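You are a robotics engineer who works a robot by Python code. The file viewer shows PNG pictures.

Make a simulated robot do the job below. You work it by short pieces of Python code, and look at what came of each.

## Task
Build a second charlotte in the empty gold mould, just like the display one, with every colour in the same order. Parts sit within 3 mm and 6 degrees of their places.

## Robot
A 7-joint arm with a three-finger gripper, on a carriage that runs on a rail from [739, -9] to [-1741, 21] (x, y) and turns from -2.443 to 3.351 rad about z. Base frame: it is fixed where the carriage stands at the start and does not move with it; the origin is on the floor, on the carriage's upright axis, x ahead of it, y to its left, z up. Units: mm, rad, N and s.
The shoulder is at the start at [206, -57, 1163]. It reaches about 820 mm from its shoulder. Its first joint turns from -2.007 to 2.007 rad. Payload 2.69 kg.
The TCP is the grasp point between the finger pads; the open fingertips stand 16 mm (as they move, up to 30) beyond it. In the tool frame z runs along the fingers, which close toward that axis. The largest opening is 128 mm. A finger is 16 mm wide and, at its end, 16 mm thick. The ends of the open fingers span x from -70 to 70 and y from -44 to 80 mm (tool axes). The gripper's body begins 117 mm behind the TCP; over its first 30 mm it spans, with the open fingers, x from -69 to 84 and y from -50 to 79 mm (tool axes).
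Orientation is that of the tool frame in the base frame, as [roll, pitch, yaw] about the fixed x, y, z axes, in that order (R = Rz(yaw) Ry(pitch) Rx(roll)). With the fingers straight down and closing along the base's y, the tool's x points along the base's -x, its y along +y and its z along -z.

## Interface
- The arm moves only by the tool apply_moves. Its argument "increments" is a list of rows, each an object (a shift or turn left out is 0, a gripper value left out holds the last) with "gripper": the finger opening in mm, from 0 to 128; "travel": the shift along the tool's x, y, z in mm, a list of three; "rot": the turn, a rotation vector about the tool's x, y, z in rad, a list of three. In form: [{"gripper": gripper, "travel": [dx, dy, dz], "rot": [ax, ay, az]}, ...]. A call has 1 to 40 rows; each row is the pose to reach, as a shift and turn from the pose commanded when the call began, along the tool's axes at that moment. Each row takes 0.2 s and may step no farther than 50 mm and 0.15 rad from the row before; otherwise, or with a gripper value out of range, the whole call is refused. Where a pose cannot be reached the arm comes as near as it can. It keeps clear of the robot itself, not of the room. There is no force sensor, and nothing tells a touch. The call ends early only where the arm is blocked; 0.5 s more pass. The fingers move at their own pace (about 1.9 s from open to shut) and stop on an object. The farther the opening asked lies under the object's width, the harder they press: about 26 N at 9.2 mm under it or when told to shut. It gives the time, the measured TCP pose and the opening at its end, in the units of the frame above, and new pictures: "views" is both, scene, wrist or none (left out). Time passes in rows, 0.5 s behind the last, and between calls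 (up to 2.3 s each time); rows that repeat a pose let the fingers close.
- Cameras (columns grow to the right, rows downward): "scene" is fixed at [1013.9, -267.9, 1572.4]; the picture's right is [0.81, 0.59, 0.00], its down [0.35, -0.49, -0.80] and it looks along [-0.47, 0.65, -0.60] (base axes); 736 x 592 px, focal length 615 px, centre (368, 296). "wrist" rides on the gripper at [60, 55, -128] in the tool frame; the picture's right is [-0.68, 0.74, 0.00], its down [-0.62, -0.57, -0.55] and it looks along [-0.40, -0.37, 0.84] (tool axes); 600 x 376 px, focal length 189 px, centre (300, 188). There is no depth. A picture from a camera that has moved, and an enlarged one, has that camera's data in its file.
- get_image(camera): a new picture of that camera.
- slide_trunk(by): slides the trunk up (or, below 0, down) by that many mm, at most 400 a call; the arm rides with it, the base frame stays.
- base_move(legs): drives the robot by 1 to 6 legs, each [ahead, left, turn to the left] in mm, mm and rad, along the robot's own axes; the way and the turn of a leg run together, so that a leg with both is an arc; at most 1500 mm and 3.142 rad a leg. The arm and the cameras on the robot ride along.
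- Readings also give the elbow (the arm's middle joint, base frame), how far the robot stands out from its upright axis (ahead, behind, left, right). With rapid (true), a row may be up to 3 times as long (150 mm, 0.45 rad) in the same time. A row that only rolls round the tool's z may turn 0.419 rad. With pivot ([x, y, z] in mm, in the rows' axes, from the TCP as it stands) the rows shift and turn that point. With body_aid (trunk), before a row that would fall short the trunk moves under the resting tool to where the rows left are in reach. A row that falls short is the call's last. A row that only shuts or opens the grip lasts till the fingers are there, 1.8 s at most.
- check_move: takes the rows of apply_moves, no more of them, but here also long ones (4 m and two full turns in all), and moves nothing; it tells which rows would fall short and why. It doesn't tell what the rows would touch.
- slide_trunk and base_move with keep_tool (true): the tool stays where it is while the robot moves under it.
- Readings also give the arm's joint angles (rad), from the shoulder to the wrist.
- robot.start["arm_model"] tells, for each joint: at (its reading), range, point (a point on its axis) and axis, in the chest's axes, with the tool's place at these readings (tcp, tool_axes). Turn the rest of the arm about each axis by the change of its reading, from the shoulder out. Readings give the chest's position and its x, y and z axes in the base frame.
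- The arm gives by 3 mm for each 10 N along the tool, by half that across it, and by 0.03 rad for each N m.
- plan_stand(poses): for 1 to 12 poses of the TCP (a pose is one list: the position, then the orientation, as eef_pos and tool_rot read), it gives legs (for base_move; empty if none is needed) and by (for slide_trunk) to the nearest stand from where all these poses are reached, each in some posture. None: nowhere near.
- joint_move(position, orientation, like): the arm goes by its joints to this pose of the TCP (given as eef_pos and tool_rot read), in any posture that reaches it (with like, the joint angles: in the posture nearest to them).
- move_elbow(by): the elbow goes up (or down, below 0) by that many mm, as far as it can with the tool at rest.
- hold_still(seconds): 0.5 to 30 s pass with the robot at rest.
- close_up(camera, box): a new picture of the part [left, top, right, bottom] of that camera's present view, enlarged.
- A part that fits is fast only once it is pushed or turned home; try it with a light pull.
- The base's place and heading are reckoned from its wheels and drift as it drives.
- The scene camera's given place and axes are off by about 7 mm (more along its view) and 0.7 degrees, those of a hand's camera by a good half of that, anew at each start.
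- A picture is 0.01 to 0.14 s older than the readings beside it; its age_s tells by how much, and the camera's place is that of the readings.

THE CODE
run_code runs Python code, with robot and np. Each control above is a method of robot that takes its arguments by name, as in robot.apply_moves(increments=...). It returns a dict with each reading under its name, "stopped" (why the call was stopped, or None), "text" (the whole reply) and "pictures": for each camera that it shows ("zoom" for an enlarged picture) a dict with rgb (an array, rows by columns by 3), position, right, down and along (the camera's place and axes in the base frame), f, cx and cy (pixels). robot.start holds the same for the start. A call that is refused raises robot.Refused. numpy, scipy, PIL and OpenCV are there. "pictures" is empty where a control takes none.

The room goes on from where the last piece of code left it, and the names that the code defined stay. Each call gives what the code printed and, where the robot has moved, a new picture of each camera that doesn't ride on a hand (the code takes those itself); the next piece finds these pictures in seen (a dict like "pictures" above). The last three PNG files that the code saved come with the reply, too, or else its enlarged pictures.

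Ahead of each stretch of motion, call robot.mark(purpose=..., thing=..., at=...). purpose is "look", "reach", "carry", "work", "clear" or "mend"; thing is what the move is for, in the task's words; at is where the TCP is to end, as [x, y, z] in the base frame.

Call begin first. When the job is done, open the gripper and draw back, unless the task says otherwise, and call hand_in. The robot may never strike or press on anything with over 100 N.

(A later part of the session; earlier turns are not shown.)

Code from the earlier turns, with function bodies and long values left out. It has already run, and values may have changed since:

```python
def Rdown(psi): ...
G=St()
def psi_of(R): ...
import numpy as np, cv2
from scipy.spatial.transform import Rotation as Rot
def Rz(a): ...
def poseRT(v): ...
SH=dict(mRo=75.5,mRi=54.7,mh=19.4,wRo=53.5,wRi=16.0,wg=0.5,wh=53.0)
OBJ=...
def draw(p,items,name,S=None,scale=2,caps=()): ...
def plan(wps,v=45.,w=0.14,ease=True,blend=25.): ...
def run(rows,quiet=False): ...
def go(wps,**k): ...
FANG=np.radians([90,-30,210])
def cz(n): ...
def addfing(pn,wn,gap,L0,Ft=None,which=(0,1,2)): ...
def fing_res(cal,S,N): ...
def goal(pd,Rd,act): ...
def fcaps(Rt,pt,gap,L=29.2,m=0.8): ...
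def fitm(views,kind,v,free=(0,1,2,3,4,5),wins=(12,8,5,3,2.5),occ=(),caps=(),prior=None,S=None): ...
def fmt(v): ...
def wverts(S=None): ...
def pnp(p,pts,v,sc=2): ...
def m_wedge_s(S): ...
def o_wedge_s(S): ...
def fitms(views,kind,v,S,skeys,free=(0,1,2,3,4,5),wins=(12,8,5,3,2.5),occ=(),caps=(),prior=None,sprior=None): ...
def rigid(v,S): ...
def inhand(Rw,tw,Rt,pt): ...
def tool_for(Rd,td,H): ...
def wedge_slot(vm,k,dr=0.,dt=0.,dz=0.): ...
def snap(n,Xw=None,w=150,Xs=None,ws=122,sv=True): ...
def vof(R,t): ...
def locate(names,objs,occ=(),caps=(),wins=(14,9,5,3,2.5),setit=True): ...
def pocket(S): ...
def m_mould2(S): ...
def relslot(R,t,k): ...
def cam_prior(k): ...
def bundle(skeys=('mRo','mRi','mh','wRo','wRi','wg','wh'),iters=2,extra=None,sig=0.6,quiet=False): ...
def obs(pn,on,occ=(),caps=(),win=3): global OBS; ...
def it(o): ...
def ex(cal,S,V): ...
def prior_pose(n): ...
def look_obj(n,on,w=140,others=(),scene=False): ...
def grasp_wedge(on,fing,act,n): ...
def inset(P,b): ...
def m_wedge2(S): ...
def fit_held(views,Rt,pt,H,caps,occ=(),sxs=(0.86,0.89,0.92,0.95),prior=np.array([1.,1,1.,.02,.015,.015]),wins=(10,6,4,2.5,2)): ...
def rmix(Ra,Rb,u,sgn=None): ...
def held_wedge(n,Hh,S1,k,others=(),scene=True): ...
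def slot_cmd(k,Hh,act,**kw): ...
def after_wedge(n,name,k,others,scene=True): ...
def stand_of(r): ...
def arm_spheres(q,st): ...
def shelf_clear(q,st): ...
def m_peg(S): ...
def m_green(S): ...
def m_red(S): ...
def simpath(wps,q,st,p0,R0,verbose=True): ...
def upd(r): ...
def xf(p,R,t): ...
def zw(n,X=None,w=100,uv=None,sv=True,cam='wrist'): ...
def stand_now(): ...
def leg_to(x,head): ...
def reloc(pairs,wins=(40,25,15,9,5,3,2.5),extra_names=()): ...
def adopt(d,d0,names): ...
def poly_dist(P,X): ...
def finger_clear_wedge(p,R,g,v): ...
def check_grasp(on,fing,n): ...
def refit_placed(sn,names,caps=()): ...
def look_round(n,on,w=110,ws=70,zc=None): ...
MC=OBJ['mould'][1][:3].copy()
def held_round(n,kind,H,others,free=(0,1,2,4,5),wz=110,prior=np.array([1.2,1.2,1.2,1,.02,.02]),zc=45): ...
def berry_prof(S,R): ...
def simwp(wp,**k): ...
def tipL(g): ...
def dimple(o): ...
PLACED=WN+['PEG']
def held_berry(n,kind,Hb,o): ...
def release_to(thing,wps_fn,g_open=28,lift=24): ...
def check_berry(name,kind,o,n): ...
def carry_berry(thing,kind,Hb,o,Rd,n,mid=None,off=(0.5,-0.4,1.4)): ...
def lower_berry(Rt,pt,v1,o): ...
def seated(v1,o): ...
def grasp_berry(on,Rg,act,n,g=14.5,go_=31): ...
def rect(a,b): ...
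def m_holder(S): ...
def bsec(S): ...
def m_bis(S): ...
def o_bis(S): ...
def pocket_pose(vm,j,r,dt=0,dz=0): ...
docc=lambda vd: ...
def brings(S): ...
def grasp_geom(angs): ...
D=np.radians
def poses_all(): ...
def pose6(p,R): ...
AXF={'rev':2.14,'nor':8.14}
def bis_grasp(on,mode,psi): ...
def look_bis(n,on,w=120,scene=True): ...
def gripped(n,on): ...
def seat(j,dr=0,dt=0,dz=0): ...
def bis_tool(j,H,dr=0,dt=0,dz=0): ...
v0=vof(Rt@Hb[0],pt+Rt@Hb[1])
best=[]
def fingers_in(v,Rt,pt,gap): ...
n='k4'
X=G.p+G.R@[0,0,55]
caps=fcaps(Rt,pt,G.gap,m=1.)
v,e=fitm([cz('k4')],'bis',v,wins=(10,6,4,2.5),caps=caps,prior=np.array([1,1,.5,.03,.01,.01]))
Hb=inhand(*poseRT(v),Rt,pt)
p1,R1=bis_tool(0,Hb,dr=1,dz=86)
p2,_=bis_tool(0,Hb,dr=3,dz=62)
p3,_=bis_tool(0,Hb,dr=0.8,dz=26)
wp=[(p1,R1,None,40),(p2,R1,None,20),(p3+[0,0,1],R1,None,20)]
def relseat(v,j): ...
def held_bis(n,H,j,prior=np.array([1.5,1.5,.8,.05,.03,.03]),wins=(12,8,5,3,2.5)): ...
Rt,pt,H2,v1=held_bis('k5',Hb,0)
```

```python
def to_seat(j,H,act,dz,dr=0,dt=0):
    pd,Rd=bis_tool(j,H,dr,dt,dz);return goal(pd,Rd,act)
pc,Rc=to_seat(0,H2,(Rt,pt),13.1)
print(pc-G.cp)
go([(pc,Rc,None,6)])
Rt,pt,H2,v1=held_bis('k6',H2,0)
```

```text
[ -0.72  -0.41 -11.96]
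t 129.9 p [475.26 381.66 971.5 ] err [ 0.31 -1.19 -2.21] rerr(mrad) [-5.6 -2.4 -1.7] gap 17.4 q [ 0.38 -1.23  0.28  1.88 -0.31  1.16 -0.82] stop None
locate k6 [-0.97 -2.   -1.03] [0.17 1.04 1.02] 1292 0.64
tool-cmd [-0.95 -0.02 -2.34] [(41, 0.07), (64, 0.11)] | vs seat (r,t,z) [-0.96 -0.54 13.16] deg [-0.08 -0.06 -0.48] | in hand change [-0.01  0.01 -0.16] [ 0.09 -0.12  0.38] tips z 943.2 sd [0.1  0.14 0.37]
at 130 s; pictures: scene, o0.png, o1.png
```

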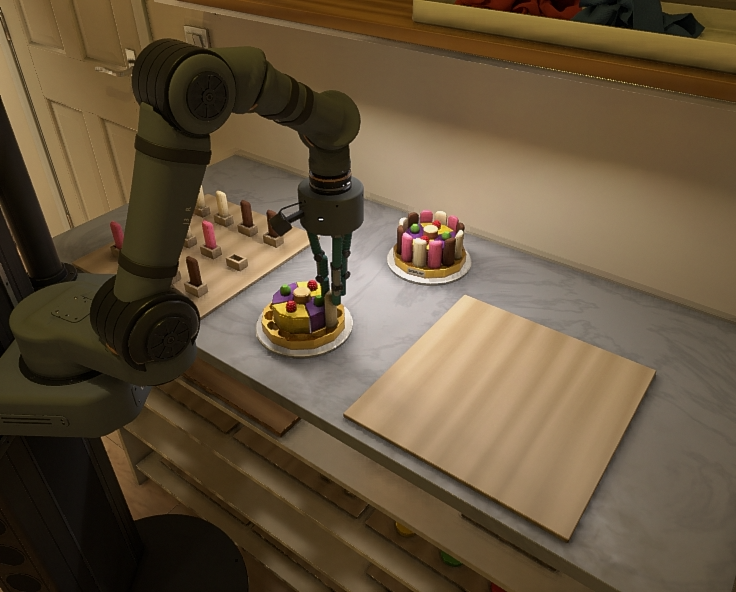

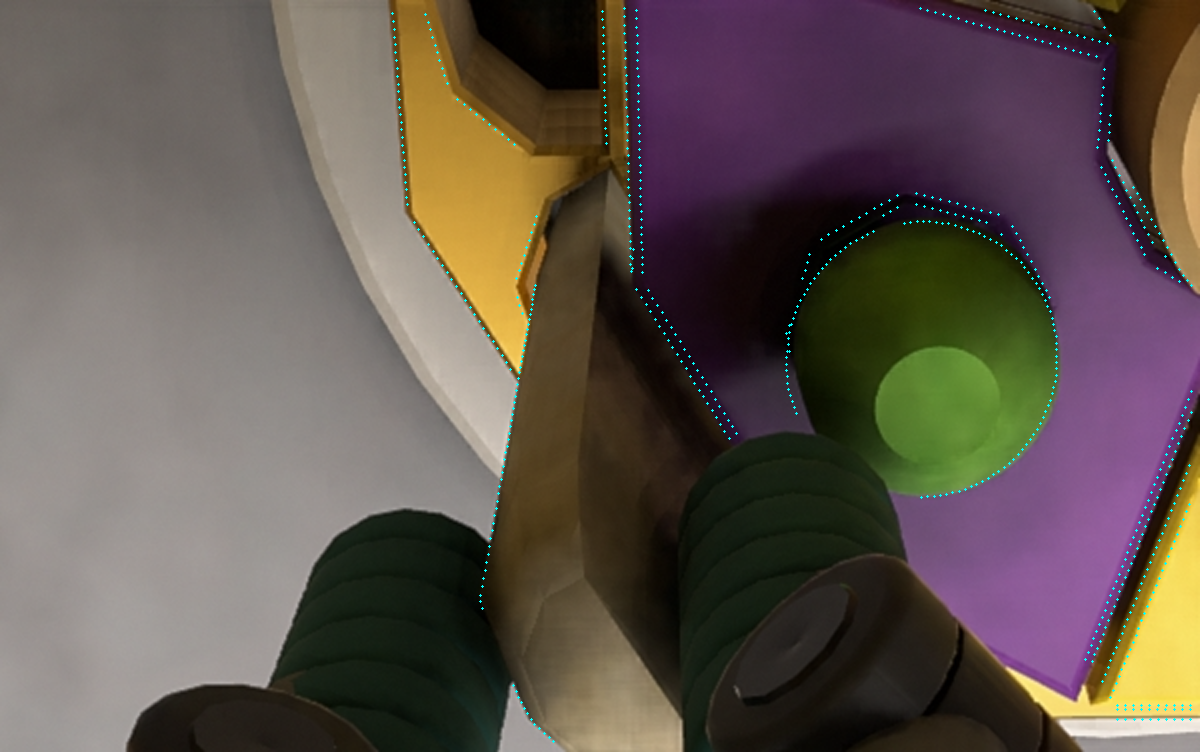

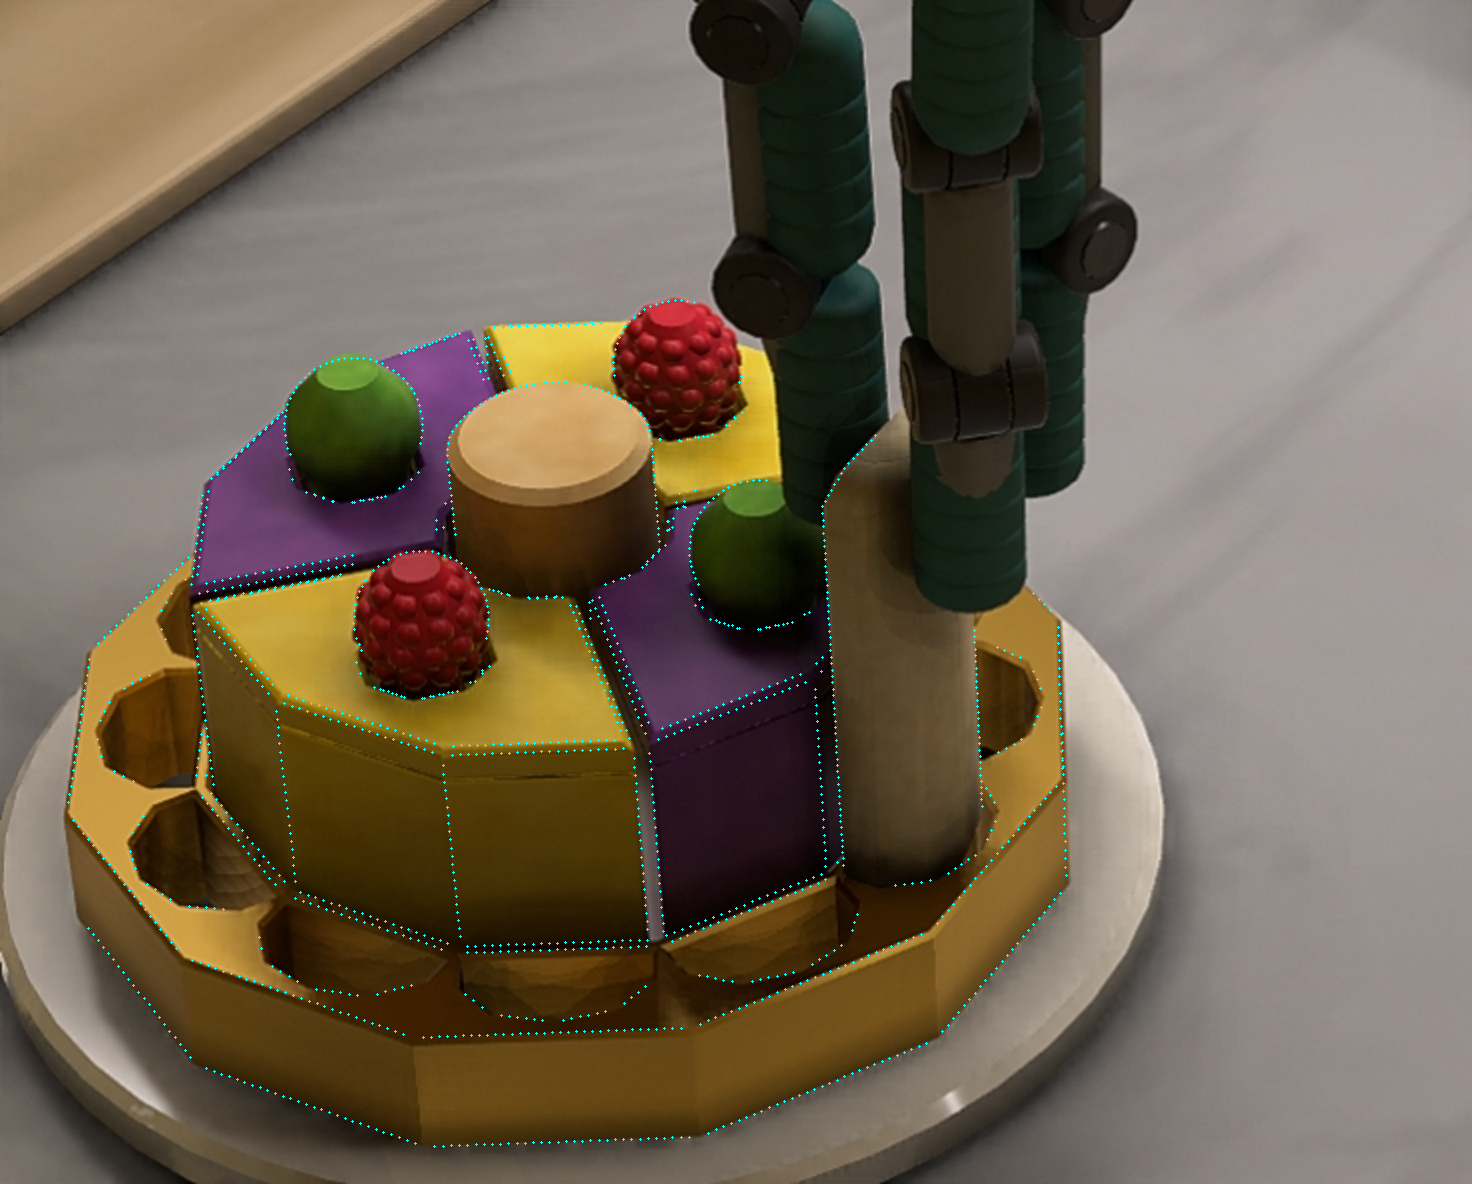

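```python
Rd,td=seat(0)
run([(G.cp+Rd@[0.7,0.3,0],G.cR,None or 10),(G.cp+Rd@[0.7,0.3,0],G.cR,21.5)])
def check_bis(n,j,name=None,prior=np.array([1.5,1.5,1.5,.06,.04,.04]),wins=(14,9,5,3,2.5),dz=0):
    Rd,td=seat(j,dz=dz)
    snap(n,np.r_[(MC[:2]+td[:2])/2,905],200,Xs=np.r_[(MC[:2]+td[:2])/2,925],ws=122,sv=False);zw(n+'z',td+[0,0,45],100,sv=False)
    Rt,pt=prior_pose(n);caps=fcaps(Rt,pt,G.gap,m=2);oth=[o for o in ['mould']+PLACED if o!=name]
    Rt,pt=locate([n,n+'z'],oth,occ=[('bis',Rd,td)],caps=caps);caps=fcaps(Rt,pt,G.gap)
    occ=[it(o) for o in oth];views=[cz(n+'z'),cz(n+'s')]
    v1,e=fitm(views,'bis',vof(Rd,td),caps=caps,occ=occ,wins=wins,prior=prior);a,b=relseat(v1,j)
    print(e,'| vs seat (r,t,z)',a,'deg',b,'tips z',round(pt[2]-tipL(G.gap),1),'sd',G.sd[:3])
    for i,p in enumerate(views): draw(p,[('bis',*poseRT(v1))]+occ,'o%d.png'%i,caps=caps)
    if name:
        OBJ[name]=('bis',v1)
        if name not in PLACED: PLACED.append(name)
    return Rt,pt,v1
Rt,pt,v1=check_bis('k7',0)
```

```text
t 130.6 p [475.56 382.96 972.1 ] err [-0.04 -0.29 -1.61] rerr(mrad) [-4.4  0.1 -0.7] gap 21.3 q [ 0.38 -1.23  0.28  1.87 -0.31  1.16 -0.82] stop None
locate k7 [-0.89 -1.68 -0.07] [0.25 0.94 0.31] 1224 0.58
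[(63, 0.48), (72, 0.15)] | vs seat (r,t,z) [-0.33 -0.35 -0.42] deg [-0.16 -0.24 -0.56] tips z 943.0 sd [0.14 0.2  0.15]
at 131 s; pictures: scene, o0.png, o1.png
```

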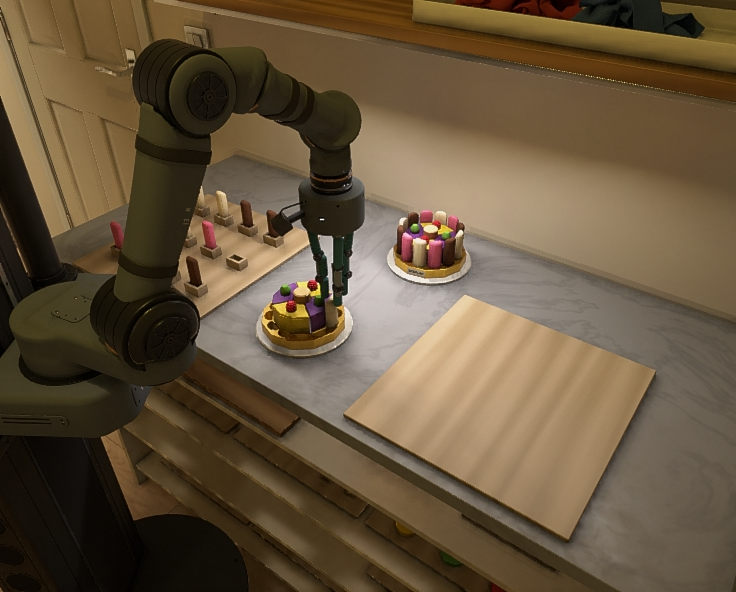

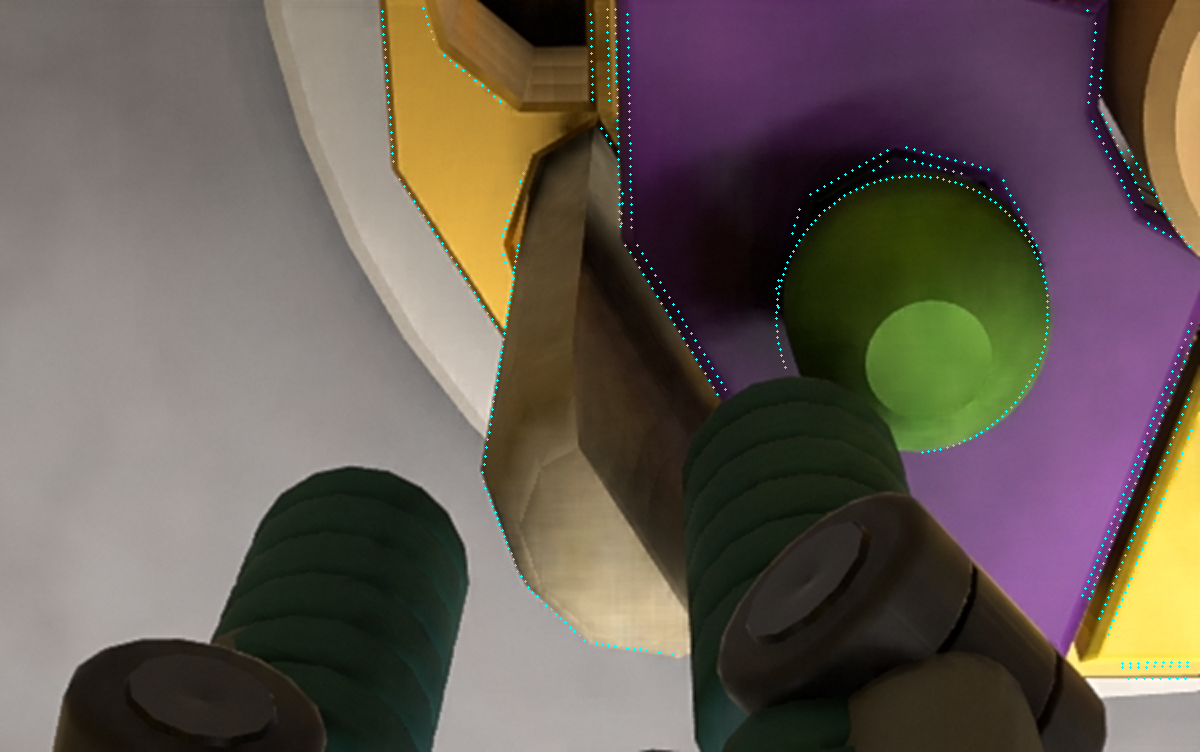

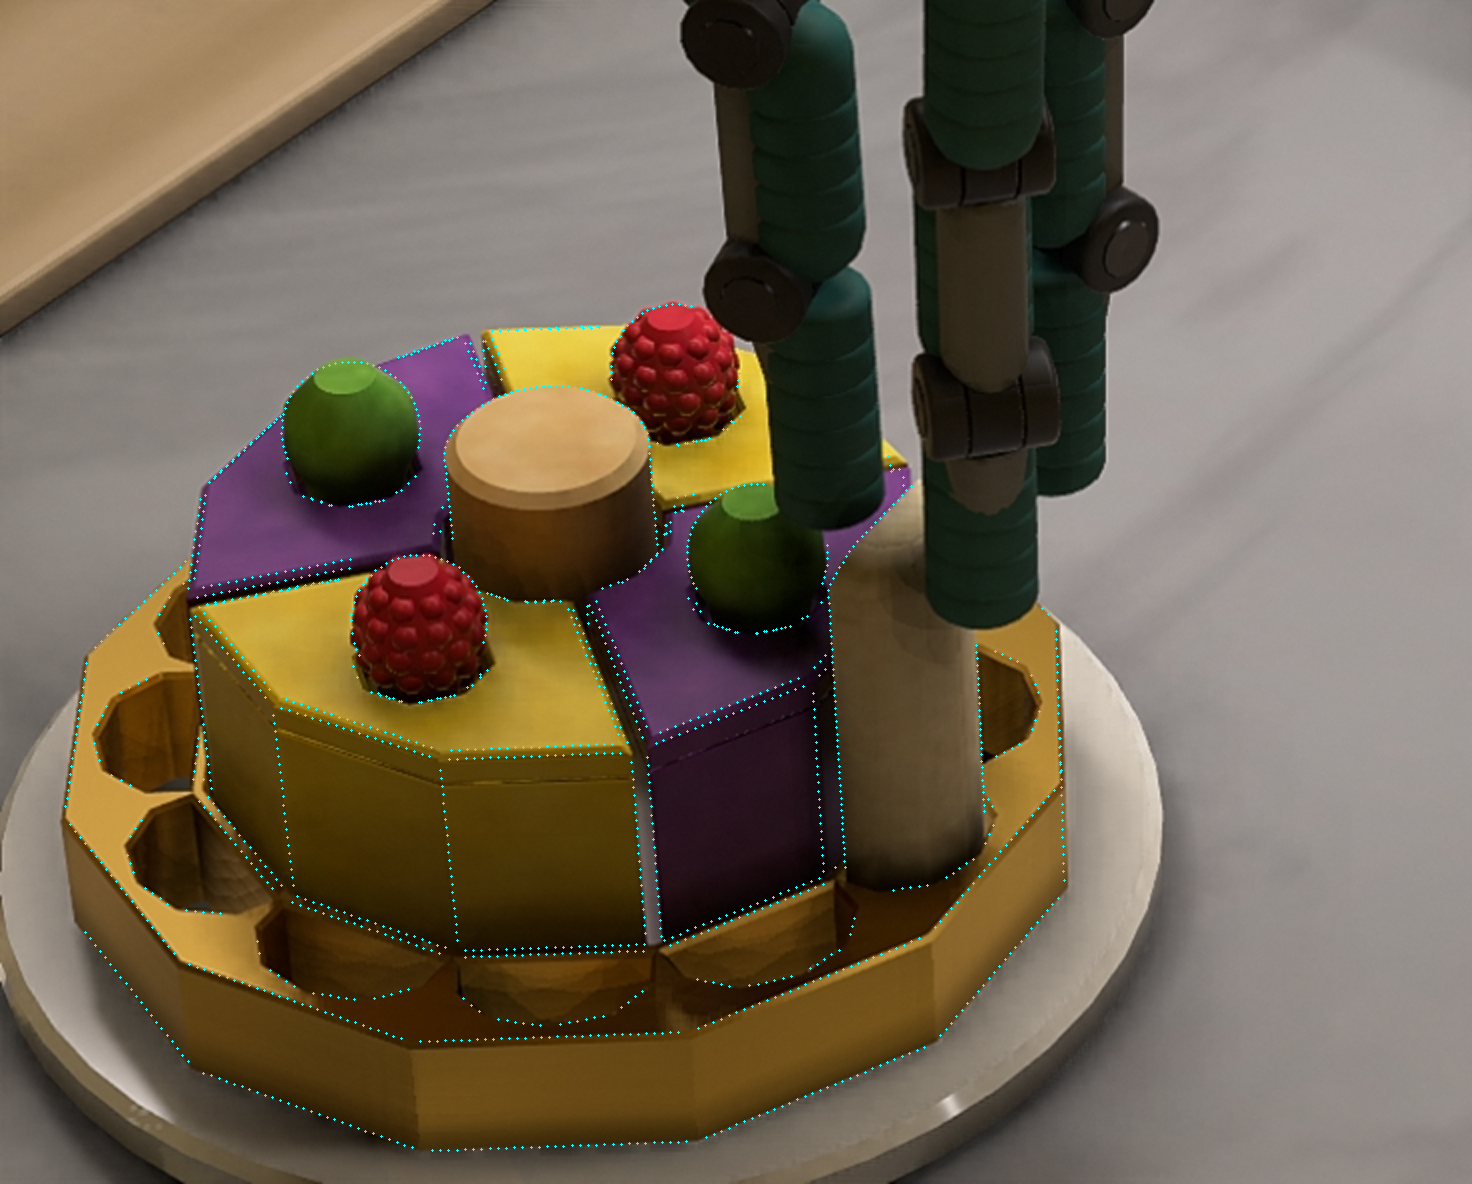

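```python
OBJ['B0']=('bis',v1);PLACED.append('B0');USED=['b13']
def bis_grasp(on,psi,depth=19.):
    v=OBJ[on][1];R,t=poseRT(v)
    return t+R@np.array([AXF['nor']-6.5,0,SH['bH']-depth+tipL(16.3)]),Rdown(D(psi)+v[3]+np.pi/2)
def clear_path(wp,H=None,**k):
    """least clearance of fingertips / held biscuit against standing biscuits and the cake (coarse)"""
    rows=plan(wp,**k);P=[(G.cp,G.cR,G.cg)]+rows;out=[]
    for (a,Ra,ga),(b,Rb,gb) in zip(P[:-1],P[1:]):
        for u in (.25,.5,.75,1):
            p=a+(b-a)*u;R=rmix(Ra,Rb,u);out.append(p+R@(H[1] if H is not None else np.array([0,0,29.])))
    return np.array(out)
def reach_bis(on,psi,depth,thing,n,lift=20):
    pg,Rg=bis_grasp(on,psi,depth);p0=G.cp.copy();R0=G.cR.copy()
    top=max(p0[2]+lift,992)
    hov=np.r_[pg[:2],947.1+8+29.2+1]
    dxy=hov[:2]-p0[:2];L=np.linalg.norm(dxy)
    wp=[(np.r_[p0[:2],top-8],R0,None,16),(np.r_[p0[:2]+dxy*30/L,top+4],rmix(R0,Rg,30/L),28,35),(np.r_[hov[:2]-dxy*25/L,hov[2]+5],rmix(R0,Rg,1-15/L),28),(hov,Rg,28,25)]
    m=simwp(wp);assert m>20
    robot.mark(purpose='clear',thing=LAST,at=[float(x) for x in wp[0][0]]) if False else None
    robot.mark(purpose='reach',thing=thing,at=[float(x) for x in pg])
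    go(wp)
    return look_bis(n,on)
act=reach_bis('b11',210,15.5,'cream biscuit','m0',lift=20)
```

```text
sim: shelf 88 err 0.0 q [-0.51 -1.38  0.56  1.35 -0.42  1.46 -0.05]
t 134.0 p [ 22.84 430.19 984.  ] err [-2.59  1.39 -1.3 ] rerr(mrad) [ 0.7 -7.2 -4.4] gap 28.2 q [-0.49 -1.4   0.59  1.31 -0.43  1.48 -0.05] stop None
locate m0 [-0.53 -1.83 -1.  ] [-0.76  0.33 -0.26] 174 0.47
tool-cmd [-2.19  1.3  -0.31] [-0.76 -8.18 -5.42] | biscuit shift [0.05 0.1 ] -89.9 [(56, 0.51)]
at 134 s; pictures: scene, o0.png, o1.png
```

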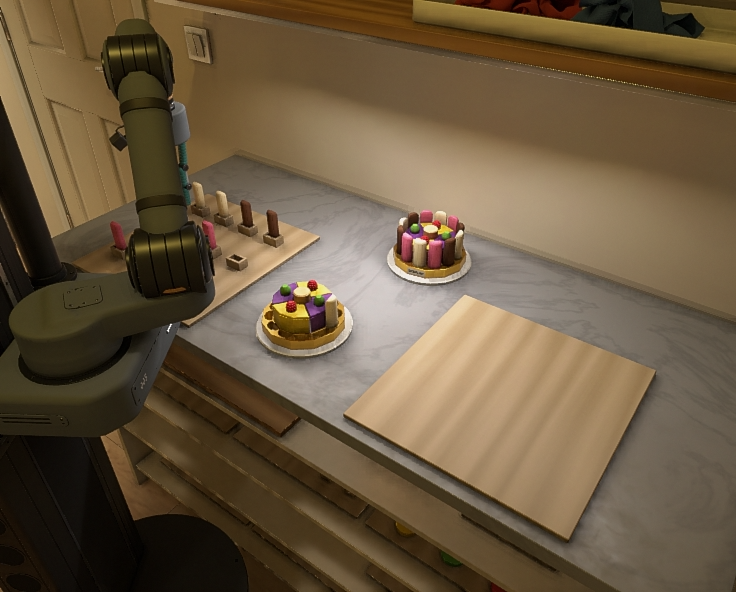

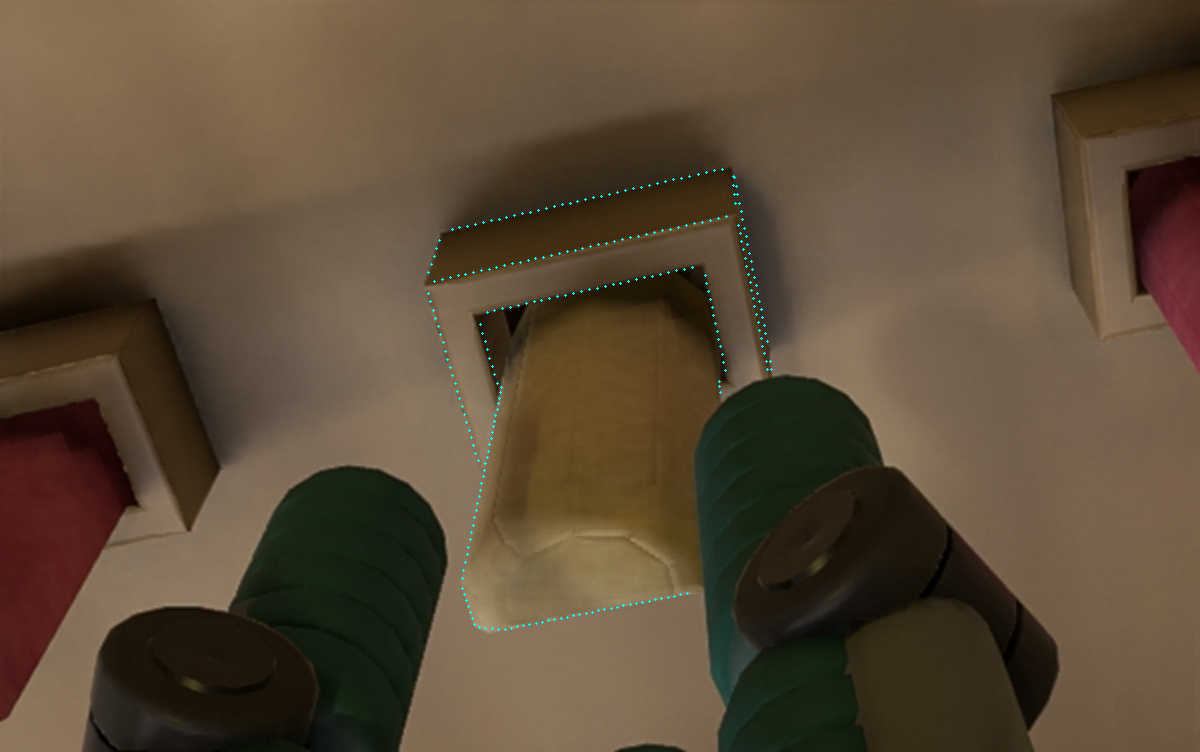

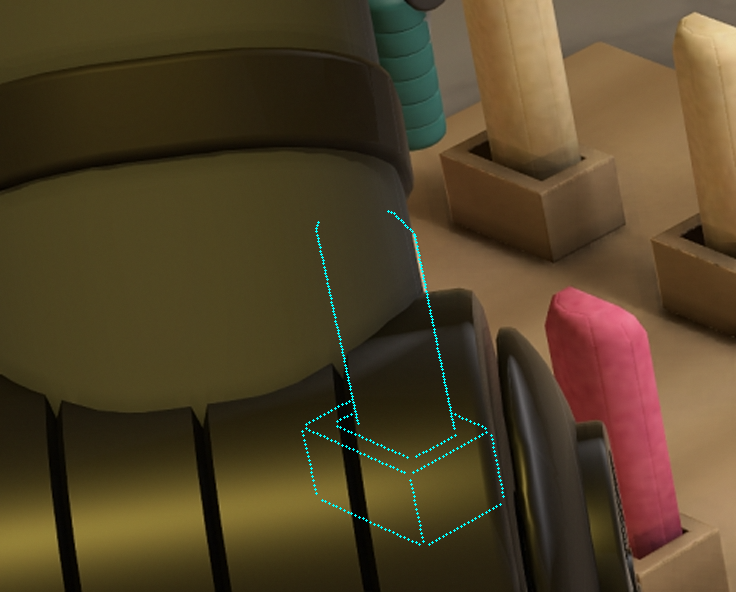

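```python
def tray_near(on,rad=125):
    c=OBJ[on][1][:2];out=[]
    for k in OBJ:
        if len(k)==3 and k[0] in 'hb' and k[1:].isdigit() and k not in USED and k!=on and np.linalg.norm(OBJ[k][1][:2]-c)<rad: out.append(k)
    return out
def look_bis(n,on,held=False):
    h='h'+on[1:];X=OBJ[on][1][:3]+[0,0,38]
    snap(n,X,110,ws=0,sv=False);zw(n+'w',X-[0,0,15],300,sv=False)
    Rt,pt=prior_pose(n);caps=fcaps(Rt,pt,G.gap,m=1.5)
    Rt,pt=locate([n,n+'w'],[h]+([] if held else [on])+tray_near(on),occ=[it(on)] if held else [],caps=caps,wins=(14,9,6,4,3,2.5));caps=fcaps(Rt,pt,G.gap,m=1.)
    if held: v,e=fitm([cz(n)],'bis',OBJ[on][1],wins=(10,7,5,3,2.5),caps=caps,occ=[it(h)],prior=np.array([.7,.7,.2,.04,.015,.015]))
    else: v,e=fitm([cz(n)],'bis',OBJ[on][1],free=(0,1,3),wins=(5,3,2.5),caps=caps,occ=[it(h)],prior=np.array([.5,.5,1,.02,1,1]))
    print('tool-cmd',pt-G.cp,1000*Rot.from_matrix(Rt@G.cR.T).as_rotvec(),'| biscuit shift',(v-OBJ[on][1])[:3],np.degrees(v[3:]).round(1),e)
    draw(cz(n),[('bis',*poseRT(v)),it(h)],'o0.png',caps=caps)
    if held:
        print(fingers_in(v,Rt,pt,G.gap).tolist(),'gap',G.gap);return Rt,pt,inhand(*poseRT(v),Rt,pt)
    OBJ[on]=('bis',v);return Rt,pt
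def grasp_bis(on,psi,depth,act,n,g=10.5):
    pg,Rg=bis_grasp(on,psi,depth);pc,Rc=goal(pg,Rg,act)
    rows=plan([(pc,Rc,None,13)]);rows+= [(pc,Rc,G.cg),(pc,Rc,g)]
    run(rows)
    return look_bis(n,on,held=True)
act=look_bis('m0','b11')
Rt,pt,Hb=grasp_bis('b11',210,15.5,act,'m1')
```

```text
locate m0 [-0.35 -1.58 -1.62] [-1.06  0.8   0.6 ] 391 0.28
tool-cmd [-2.13  1.53 -0.97] [-1.06 -7.7  -4.56] | biscuit shift [-0.11 -0.06  0.  ] [-89.8   0.    0. ] [(62, 0.38)]
t 135.8 p [ 26.34 426.19 957.8 ] err [-1.16 -1.11 -2.74] rerr(mrad) [ 2.  -2.9 -2.4] gap 16.5 q [-0.42 -1.47  0.62  1.36 -0.38  1.36 -0.01] stop None
locate m1 [-1.11 -0.63  0.64] [-0.2   0.49 -0.53] 288 0.27
tool-cmd [-0.98 -0.68 -1.18] [ 2.21 -0.76 -1.84] | biscuit shift [ 0.12 -0.58 -0.03] [-90.7   1.   -0.1] [(10, 0.28)]
[[17.0, -13.0, 61.7], [16.5, 15.2, 61.5], [-7.6, 0.7, 61.3]] gap 16.5
at 136 s; pictures: scene, o0.png
```

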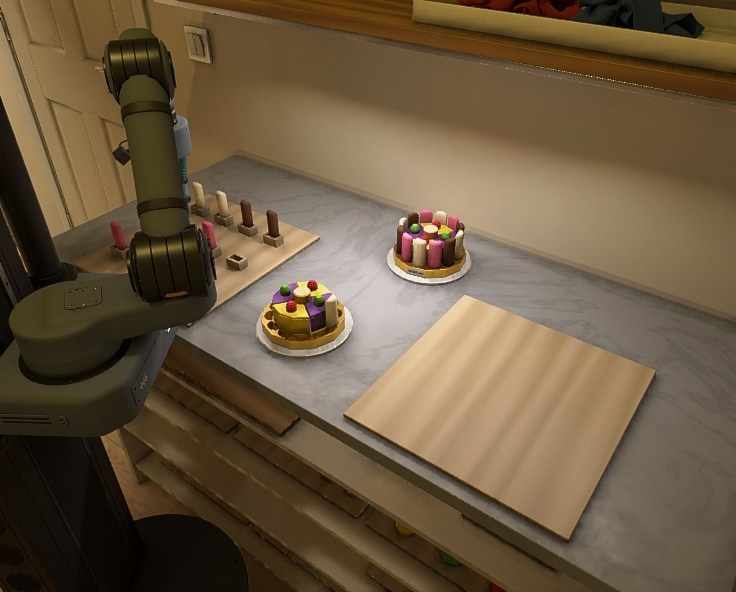

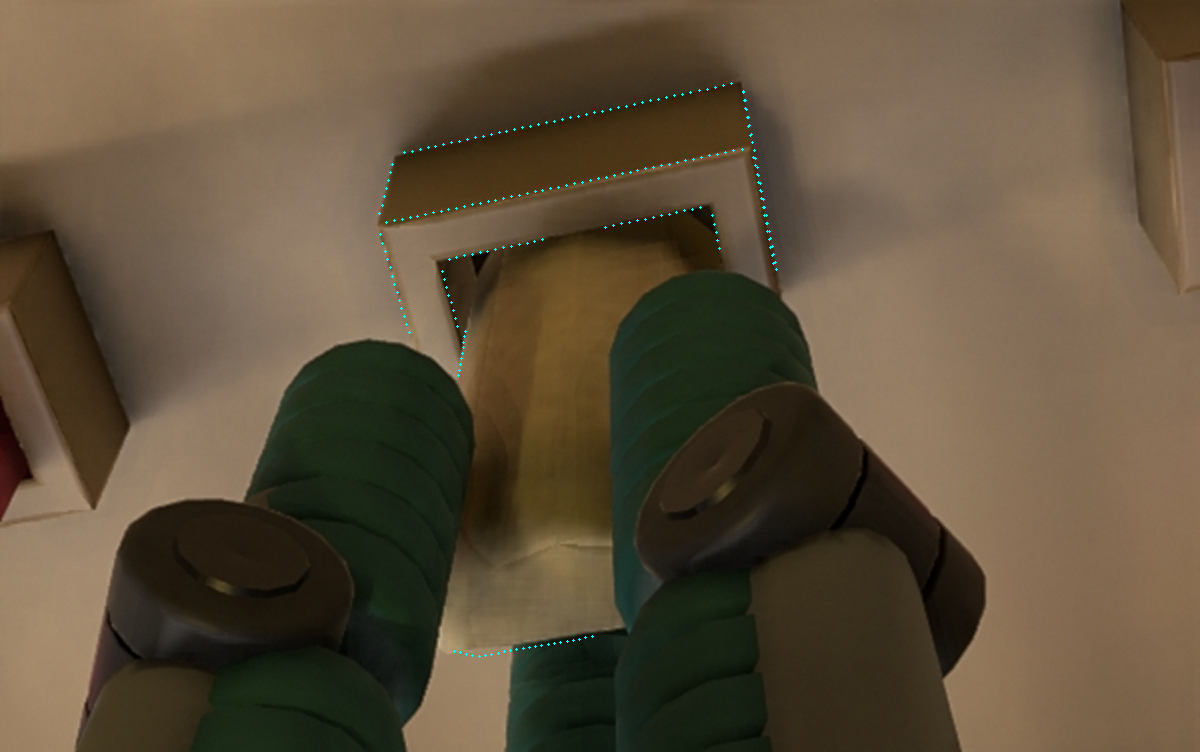

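```python
def nominal_H(Rt,pt,on):
    """three-finger hold: biscuit square to the tool, height as it stood in its holder"""
    v=OBJ[on][1];psi=psi_of(Rt);k=np.round(((v[3]-psi)-np.pi/3)/(2*np.pi/3));dy=np.pi/3+k*2*np.pi/3
    R0=Rdown(0.);Rb=Rz(dy);return R0.T@Rb,R0.T@(Rb@np.array([6.5-AXF['nor'],0,0])+[0,0,v[2]-pt[2]])
def turn(Ra,Rb,total):
    """u -> rotation from Ra to Rb turning about z by about `total` rad"""
    rest=Rot.from_matrix(Rb@(Rz(total)@Ra).T).as_rotvec()
    return lambda u: Rot.from_rotvec(rest*u).as_matrix()@Rz(total*u)@Ra
def carry_wp(H,j,high=False,total=None,pre=None):
    p0,R0=(G.cp.copy(),G.cR.copy()) if pre is None else pre[-1][:2]
    ph,Rh=bis_tool(j,H,dr=1.5,dz=86);L_=H[1][2]
    if total is None: total=(psi_of(Rh)-psi_of(R0)+np.pi)%(2*np.pi)-np.pi
    f=turn(R0,Rh,total);d=ph[:2]-p0[:2];L=np.linalg.norm(d);e=d/L
    if pre is None: wp=[(p0+[0,0,26],R0,None,14),(np.r_[p0[:2]+e*12,935+L_],f(.04),None,32),(np.r_[p0[:2]+e*42,959+L_],f(.14),None,40)]
    else: wp=list(pre)
    a=wp[-1][0];u0=.14 if pre is None else 0
    wp+=[((a+ph)/2+[0,0,3],f((1+u0)/2),None,45),(ph,Rh,None,40)]
    if not high: wp+=[(bis_tool(j,H,dr=2.5,dz=62)[0],Rh,None,20),(bis_tool(j,H,dr=0.8,dz=27.5)[0],Rh,None,20)]
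    return wp
Hn=nominal_H(Rt,pt,'b11');print(Hn[1],Hb[1],np.degrees(Rot.from_matrix(Hn[0]@Hb[0].T).as_rotvec()))
Hb=Hn;USED.append('b11')
wp=carry_wp(Hb,9);assert simwp(wp)>20
for p_,R_,g_ in plan(wp): print((p_+R_@Hb[1]).round(0),end=' ')
robot.mark(purpose='carry',thing='cream biscuit',at=[float(x) for x in bis_tool(9,Hb,dz=10)[0]])
go(wp)
Rt,pt,H2,v1=held_bis('m2',Hb,9)
```

```text
[-1.42 -0.82 89.46] [-2.77 -1.15 89.51] [-0.83  0.45 -1.06]
sim: shelf 88 err 0.0 q [ 0.41 -1.43  0.    2.18 -0.3   1.12 -0.94]
[ 27. 429. 875.] [ 27. 429. 887.] [ 29. 428. 905.] [ 38. 425. 935.] [ 66. 417. 959.] [107. 404. 959.] [149. 391. 960.] [190. 378. 960.] [231. 365. 961.] [269. 352. 960.] [306. 341. 960.] [342. 329. 959.] [379. 318. 958.] [415. 306. 957.] [422. 304. 941.] [422. 304. 922.] [421. 305. 905.] [421. 305. 898.] t 139.8 p [421.59 301.54 984.4 ] err [-0.04 -1.85 -3.5 ] rerr(mrad) [-6.2 -0.3 -2.7] gap 16.5 q [ 0.38 -1.4  -0.02  2.22 -0.3   1.1  -0.94] stop None
locate m2 [-1.54 -1.86 -0.12] [-0.54  0.62  0.08] 663 0.36
tool-cmd [-0.52 -1.99 -2.89] [(60, 0.28), (98, 0.18)] | vs seat (r,t,z) [ 1.8  -1.49 25.41] deg [-0.31  0.71 -0.84] | in hand change [-1.51  0.   -0.81] [ 0.18 -1.02  0.67] tips z 957.0 sd [0.1  0.1  0.25]
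at 140 s; pictures: scene, o0.png, o1.png
```

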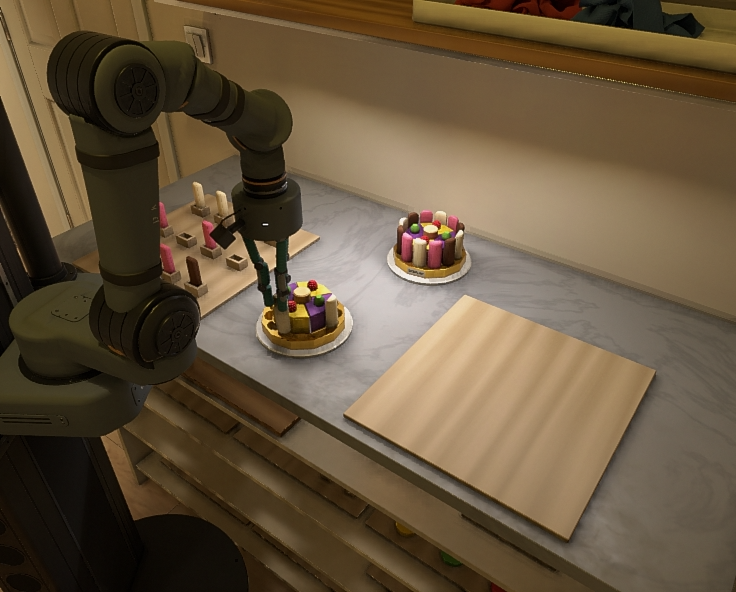

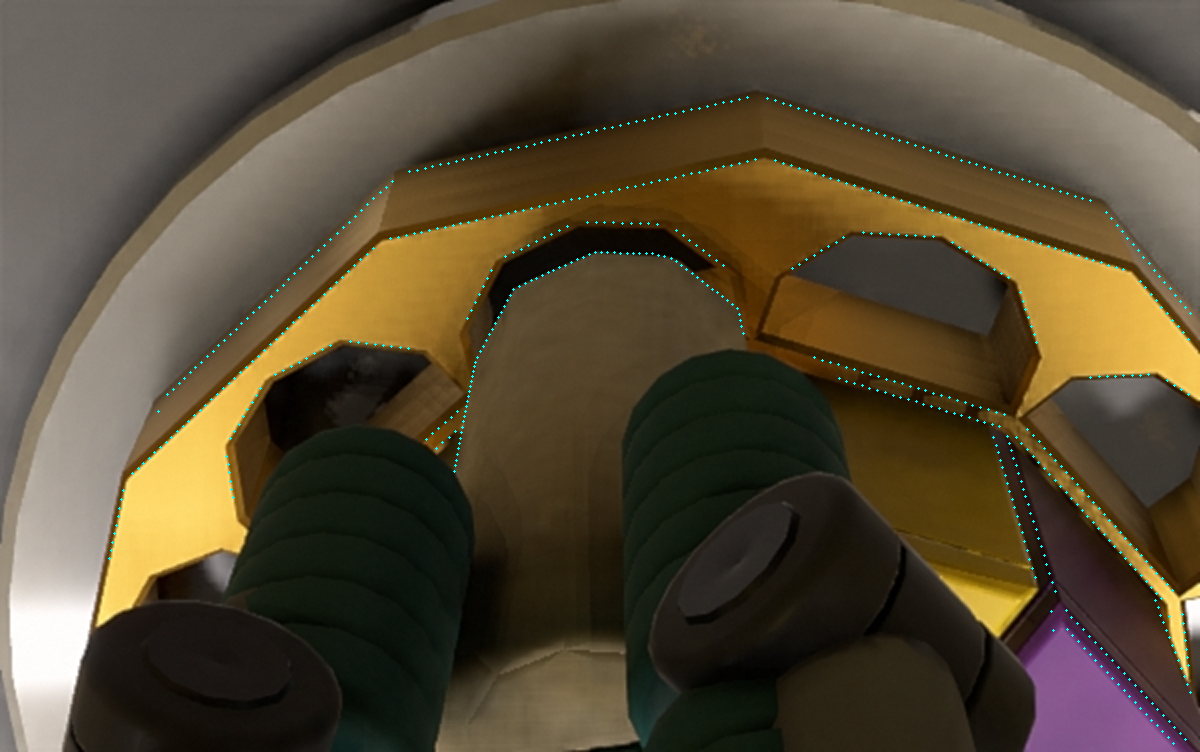

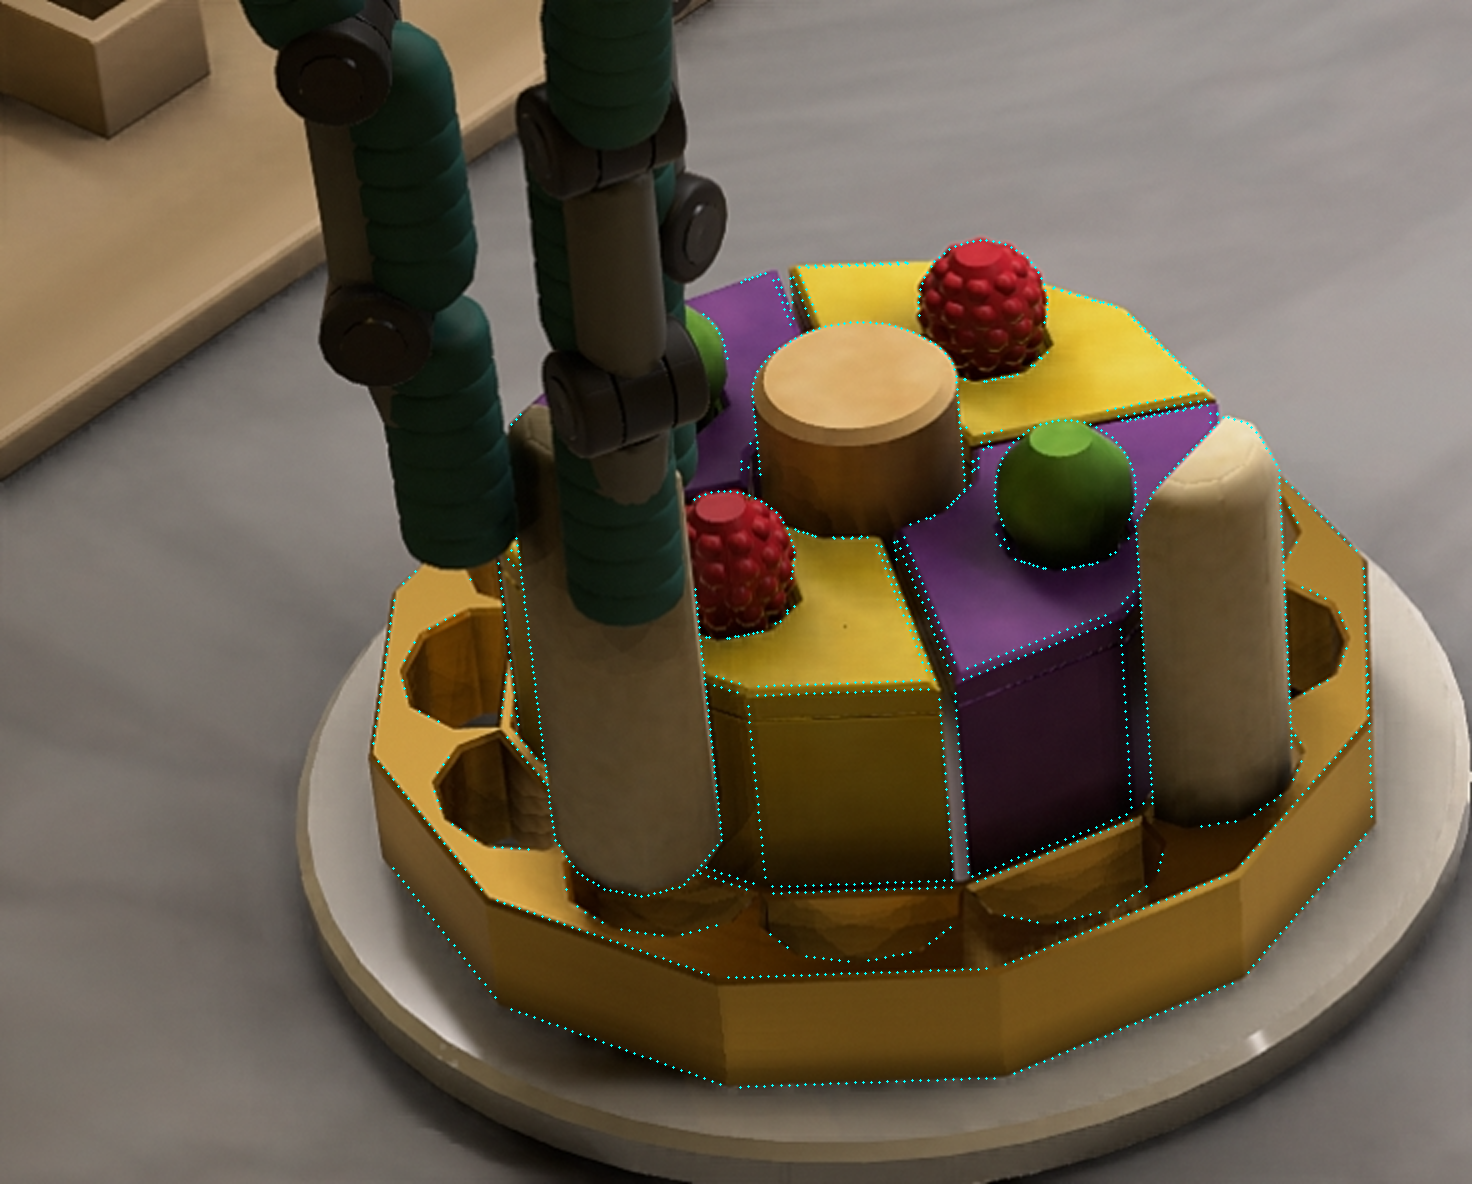

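```python
def insert(j,H,act,v1,n,tipz=None,dz=None):
    if dz is None: dz=relseat(v1,j)[0][2]-((act[1][2]-tipL(G.gap))-tipz)
    pa,Ra=to_seat(j,H,act,21.5);pc,Rc=to_seat(j,H,act,dz)
    go([(pa,Ra,None,4),(pc,Rc,None,7)])
    return held_bis(n,H,j,prior=np.array([1.,1.,.5,.03,.02,.02]))
Rt,pt,H3,v1=insert(9,H2,(Rt,pt),v1,'m3',tipz=943.2)
```

```text
t 141.0 p [423.49 305.04 973.1 ] err [ 1.26 -1.38 -1.04] rerr(mrad) [-3.1  1.3 -2.3] gap 16.5 q [ 0.37 -1.39  0.03  2.23 -0.29  1.05 -0.93] stop None
locate m3 [ 0.22 -2.06  0.12] [-0.74  0.22  0.29] 648 0.3
tool-cmd [-0.03 -1.01 -1.86] [(15, 0.39), (63, 0.06)] | vs seat (r,t,z) [-0.3   0.29 12.79] deg [-0.33 -0.28 -0.56] | in hand change [ 0.66  0.28 -0.12] [-0.24  0.27  0.63] tips z 944.3 sd [0.17 0.21 0.4 ]
at 141 s; pictures: scene, o0.png, o1.png
```

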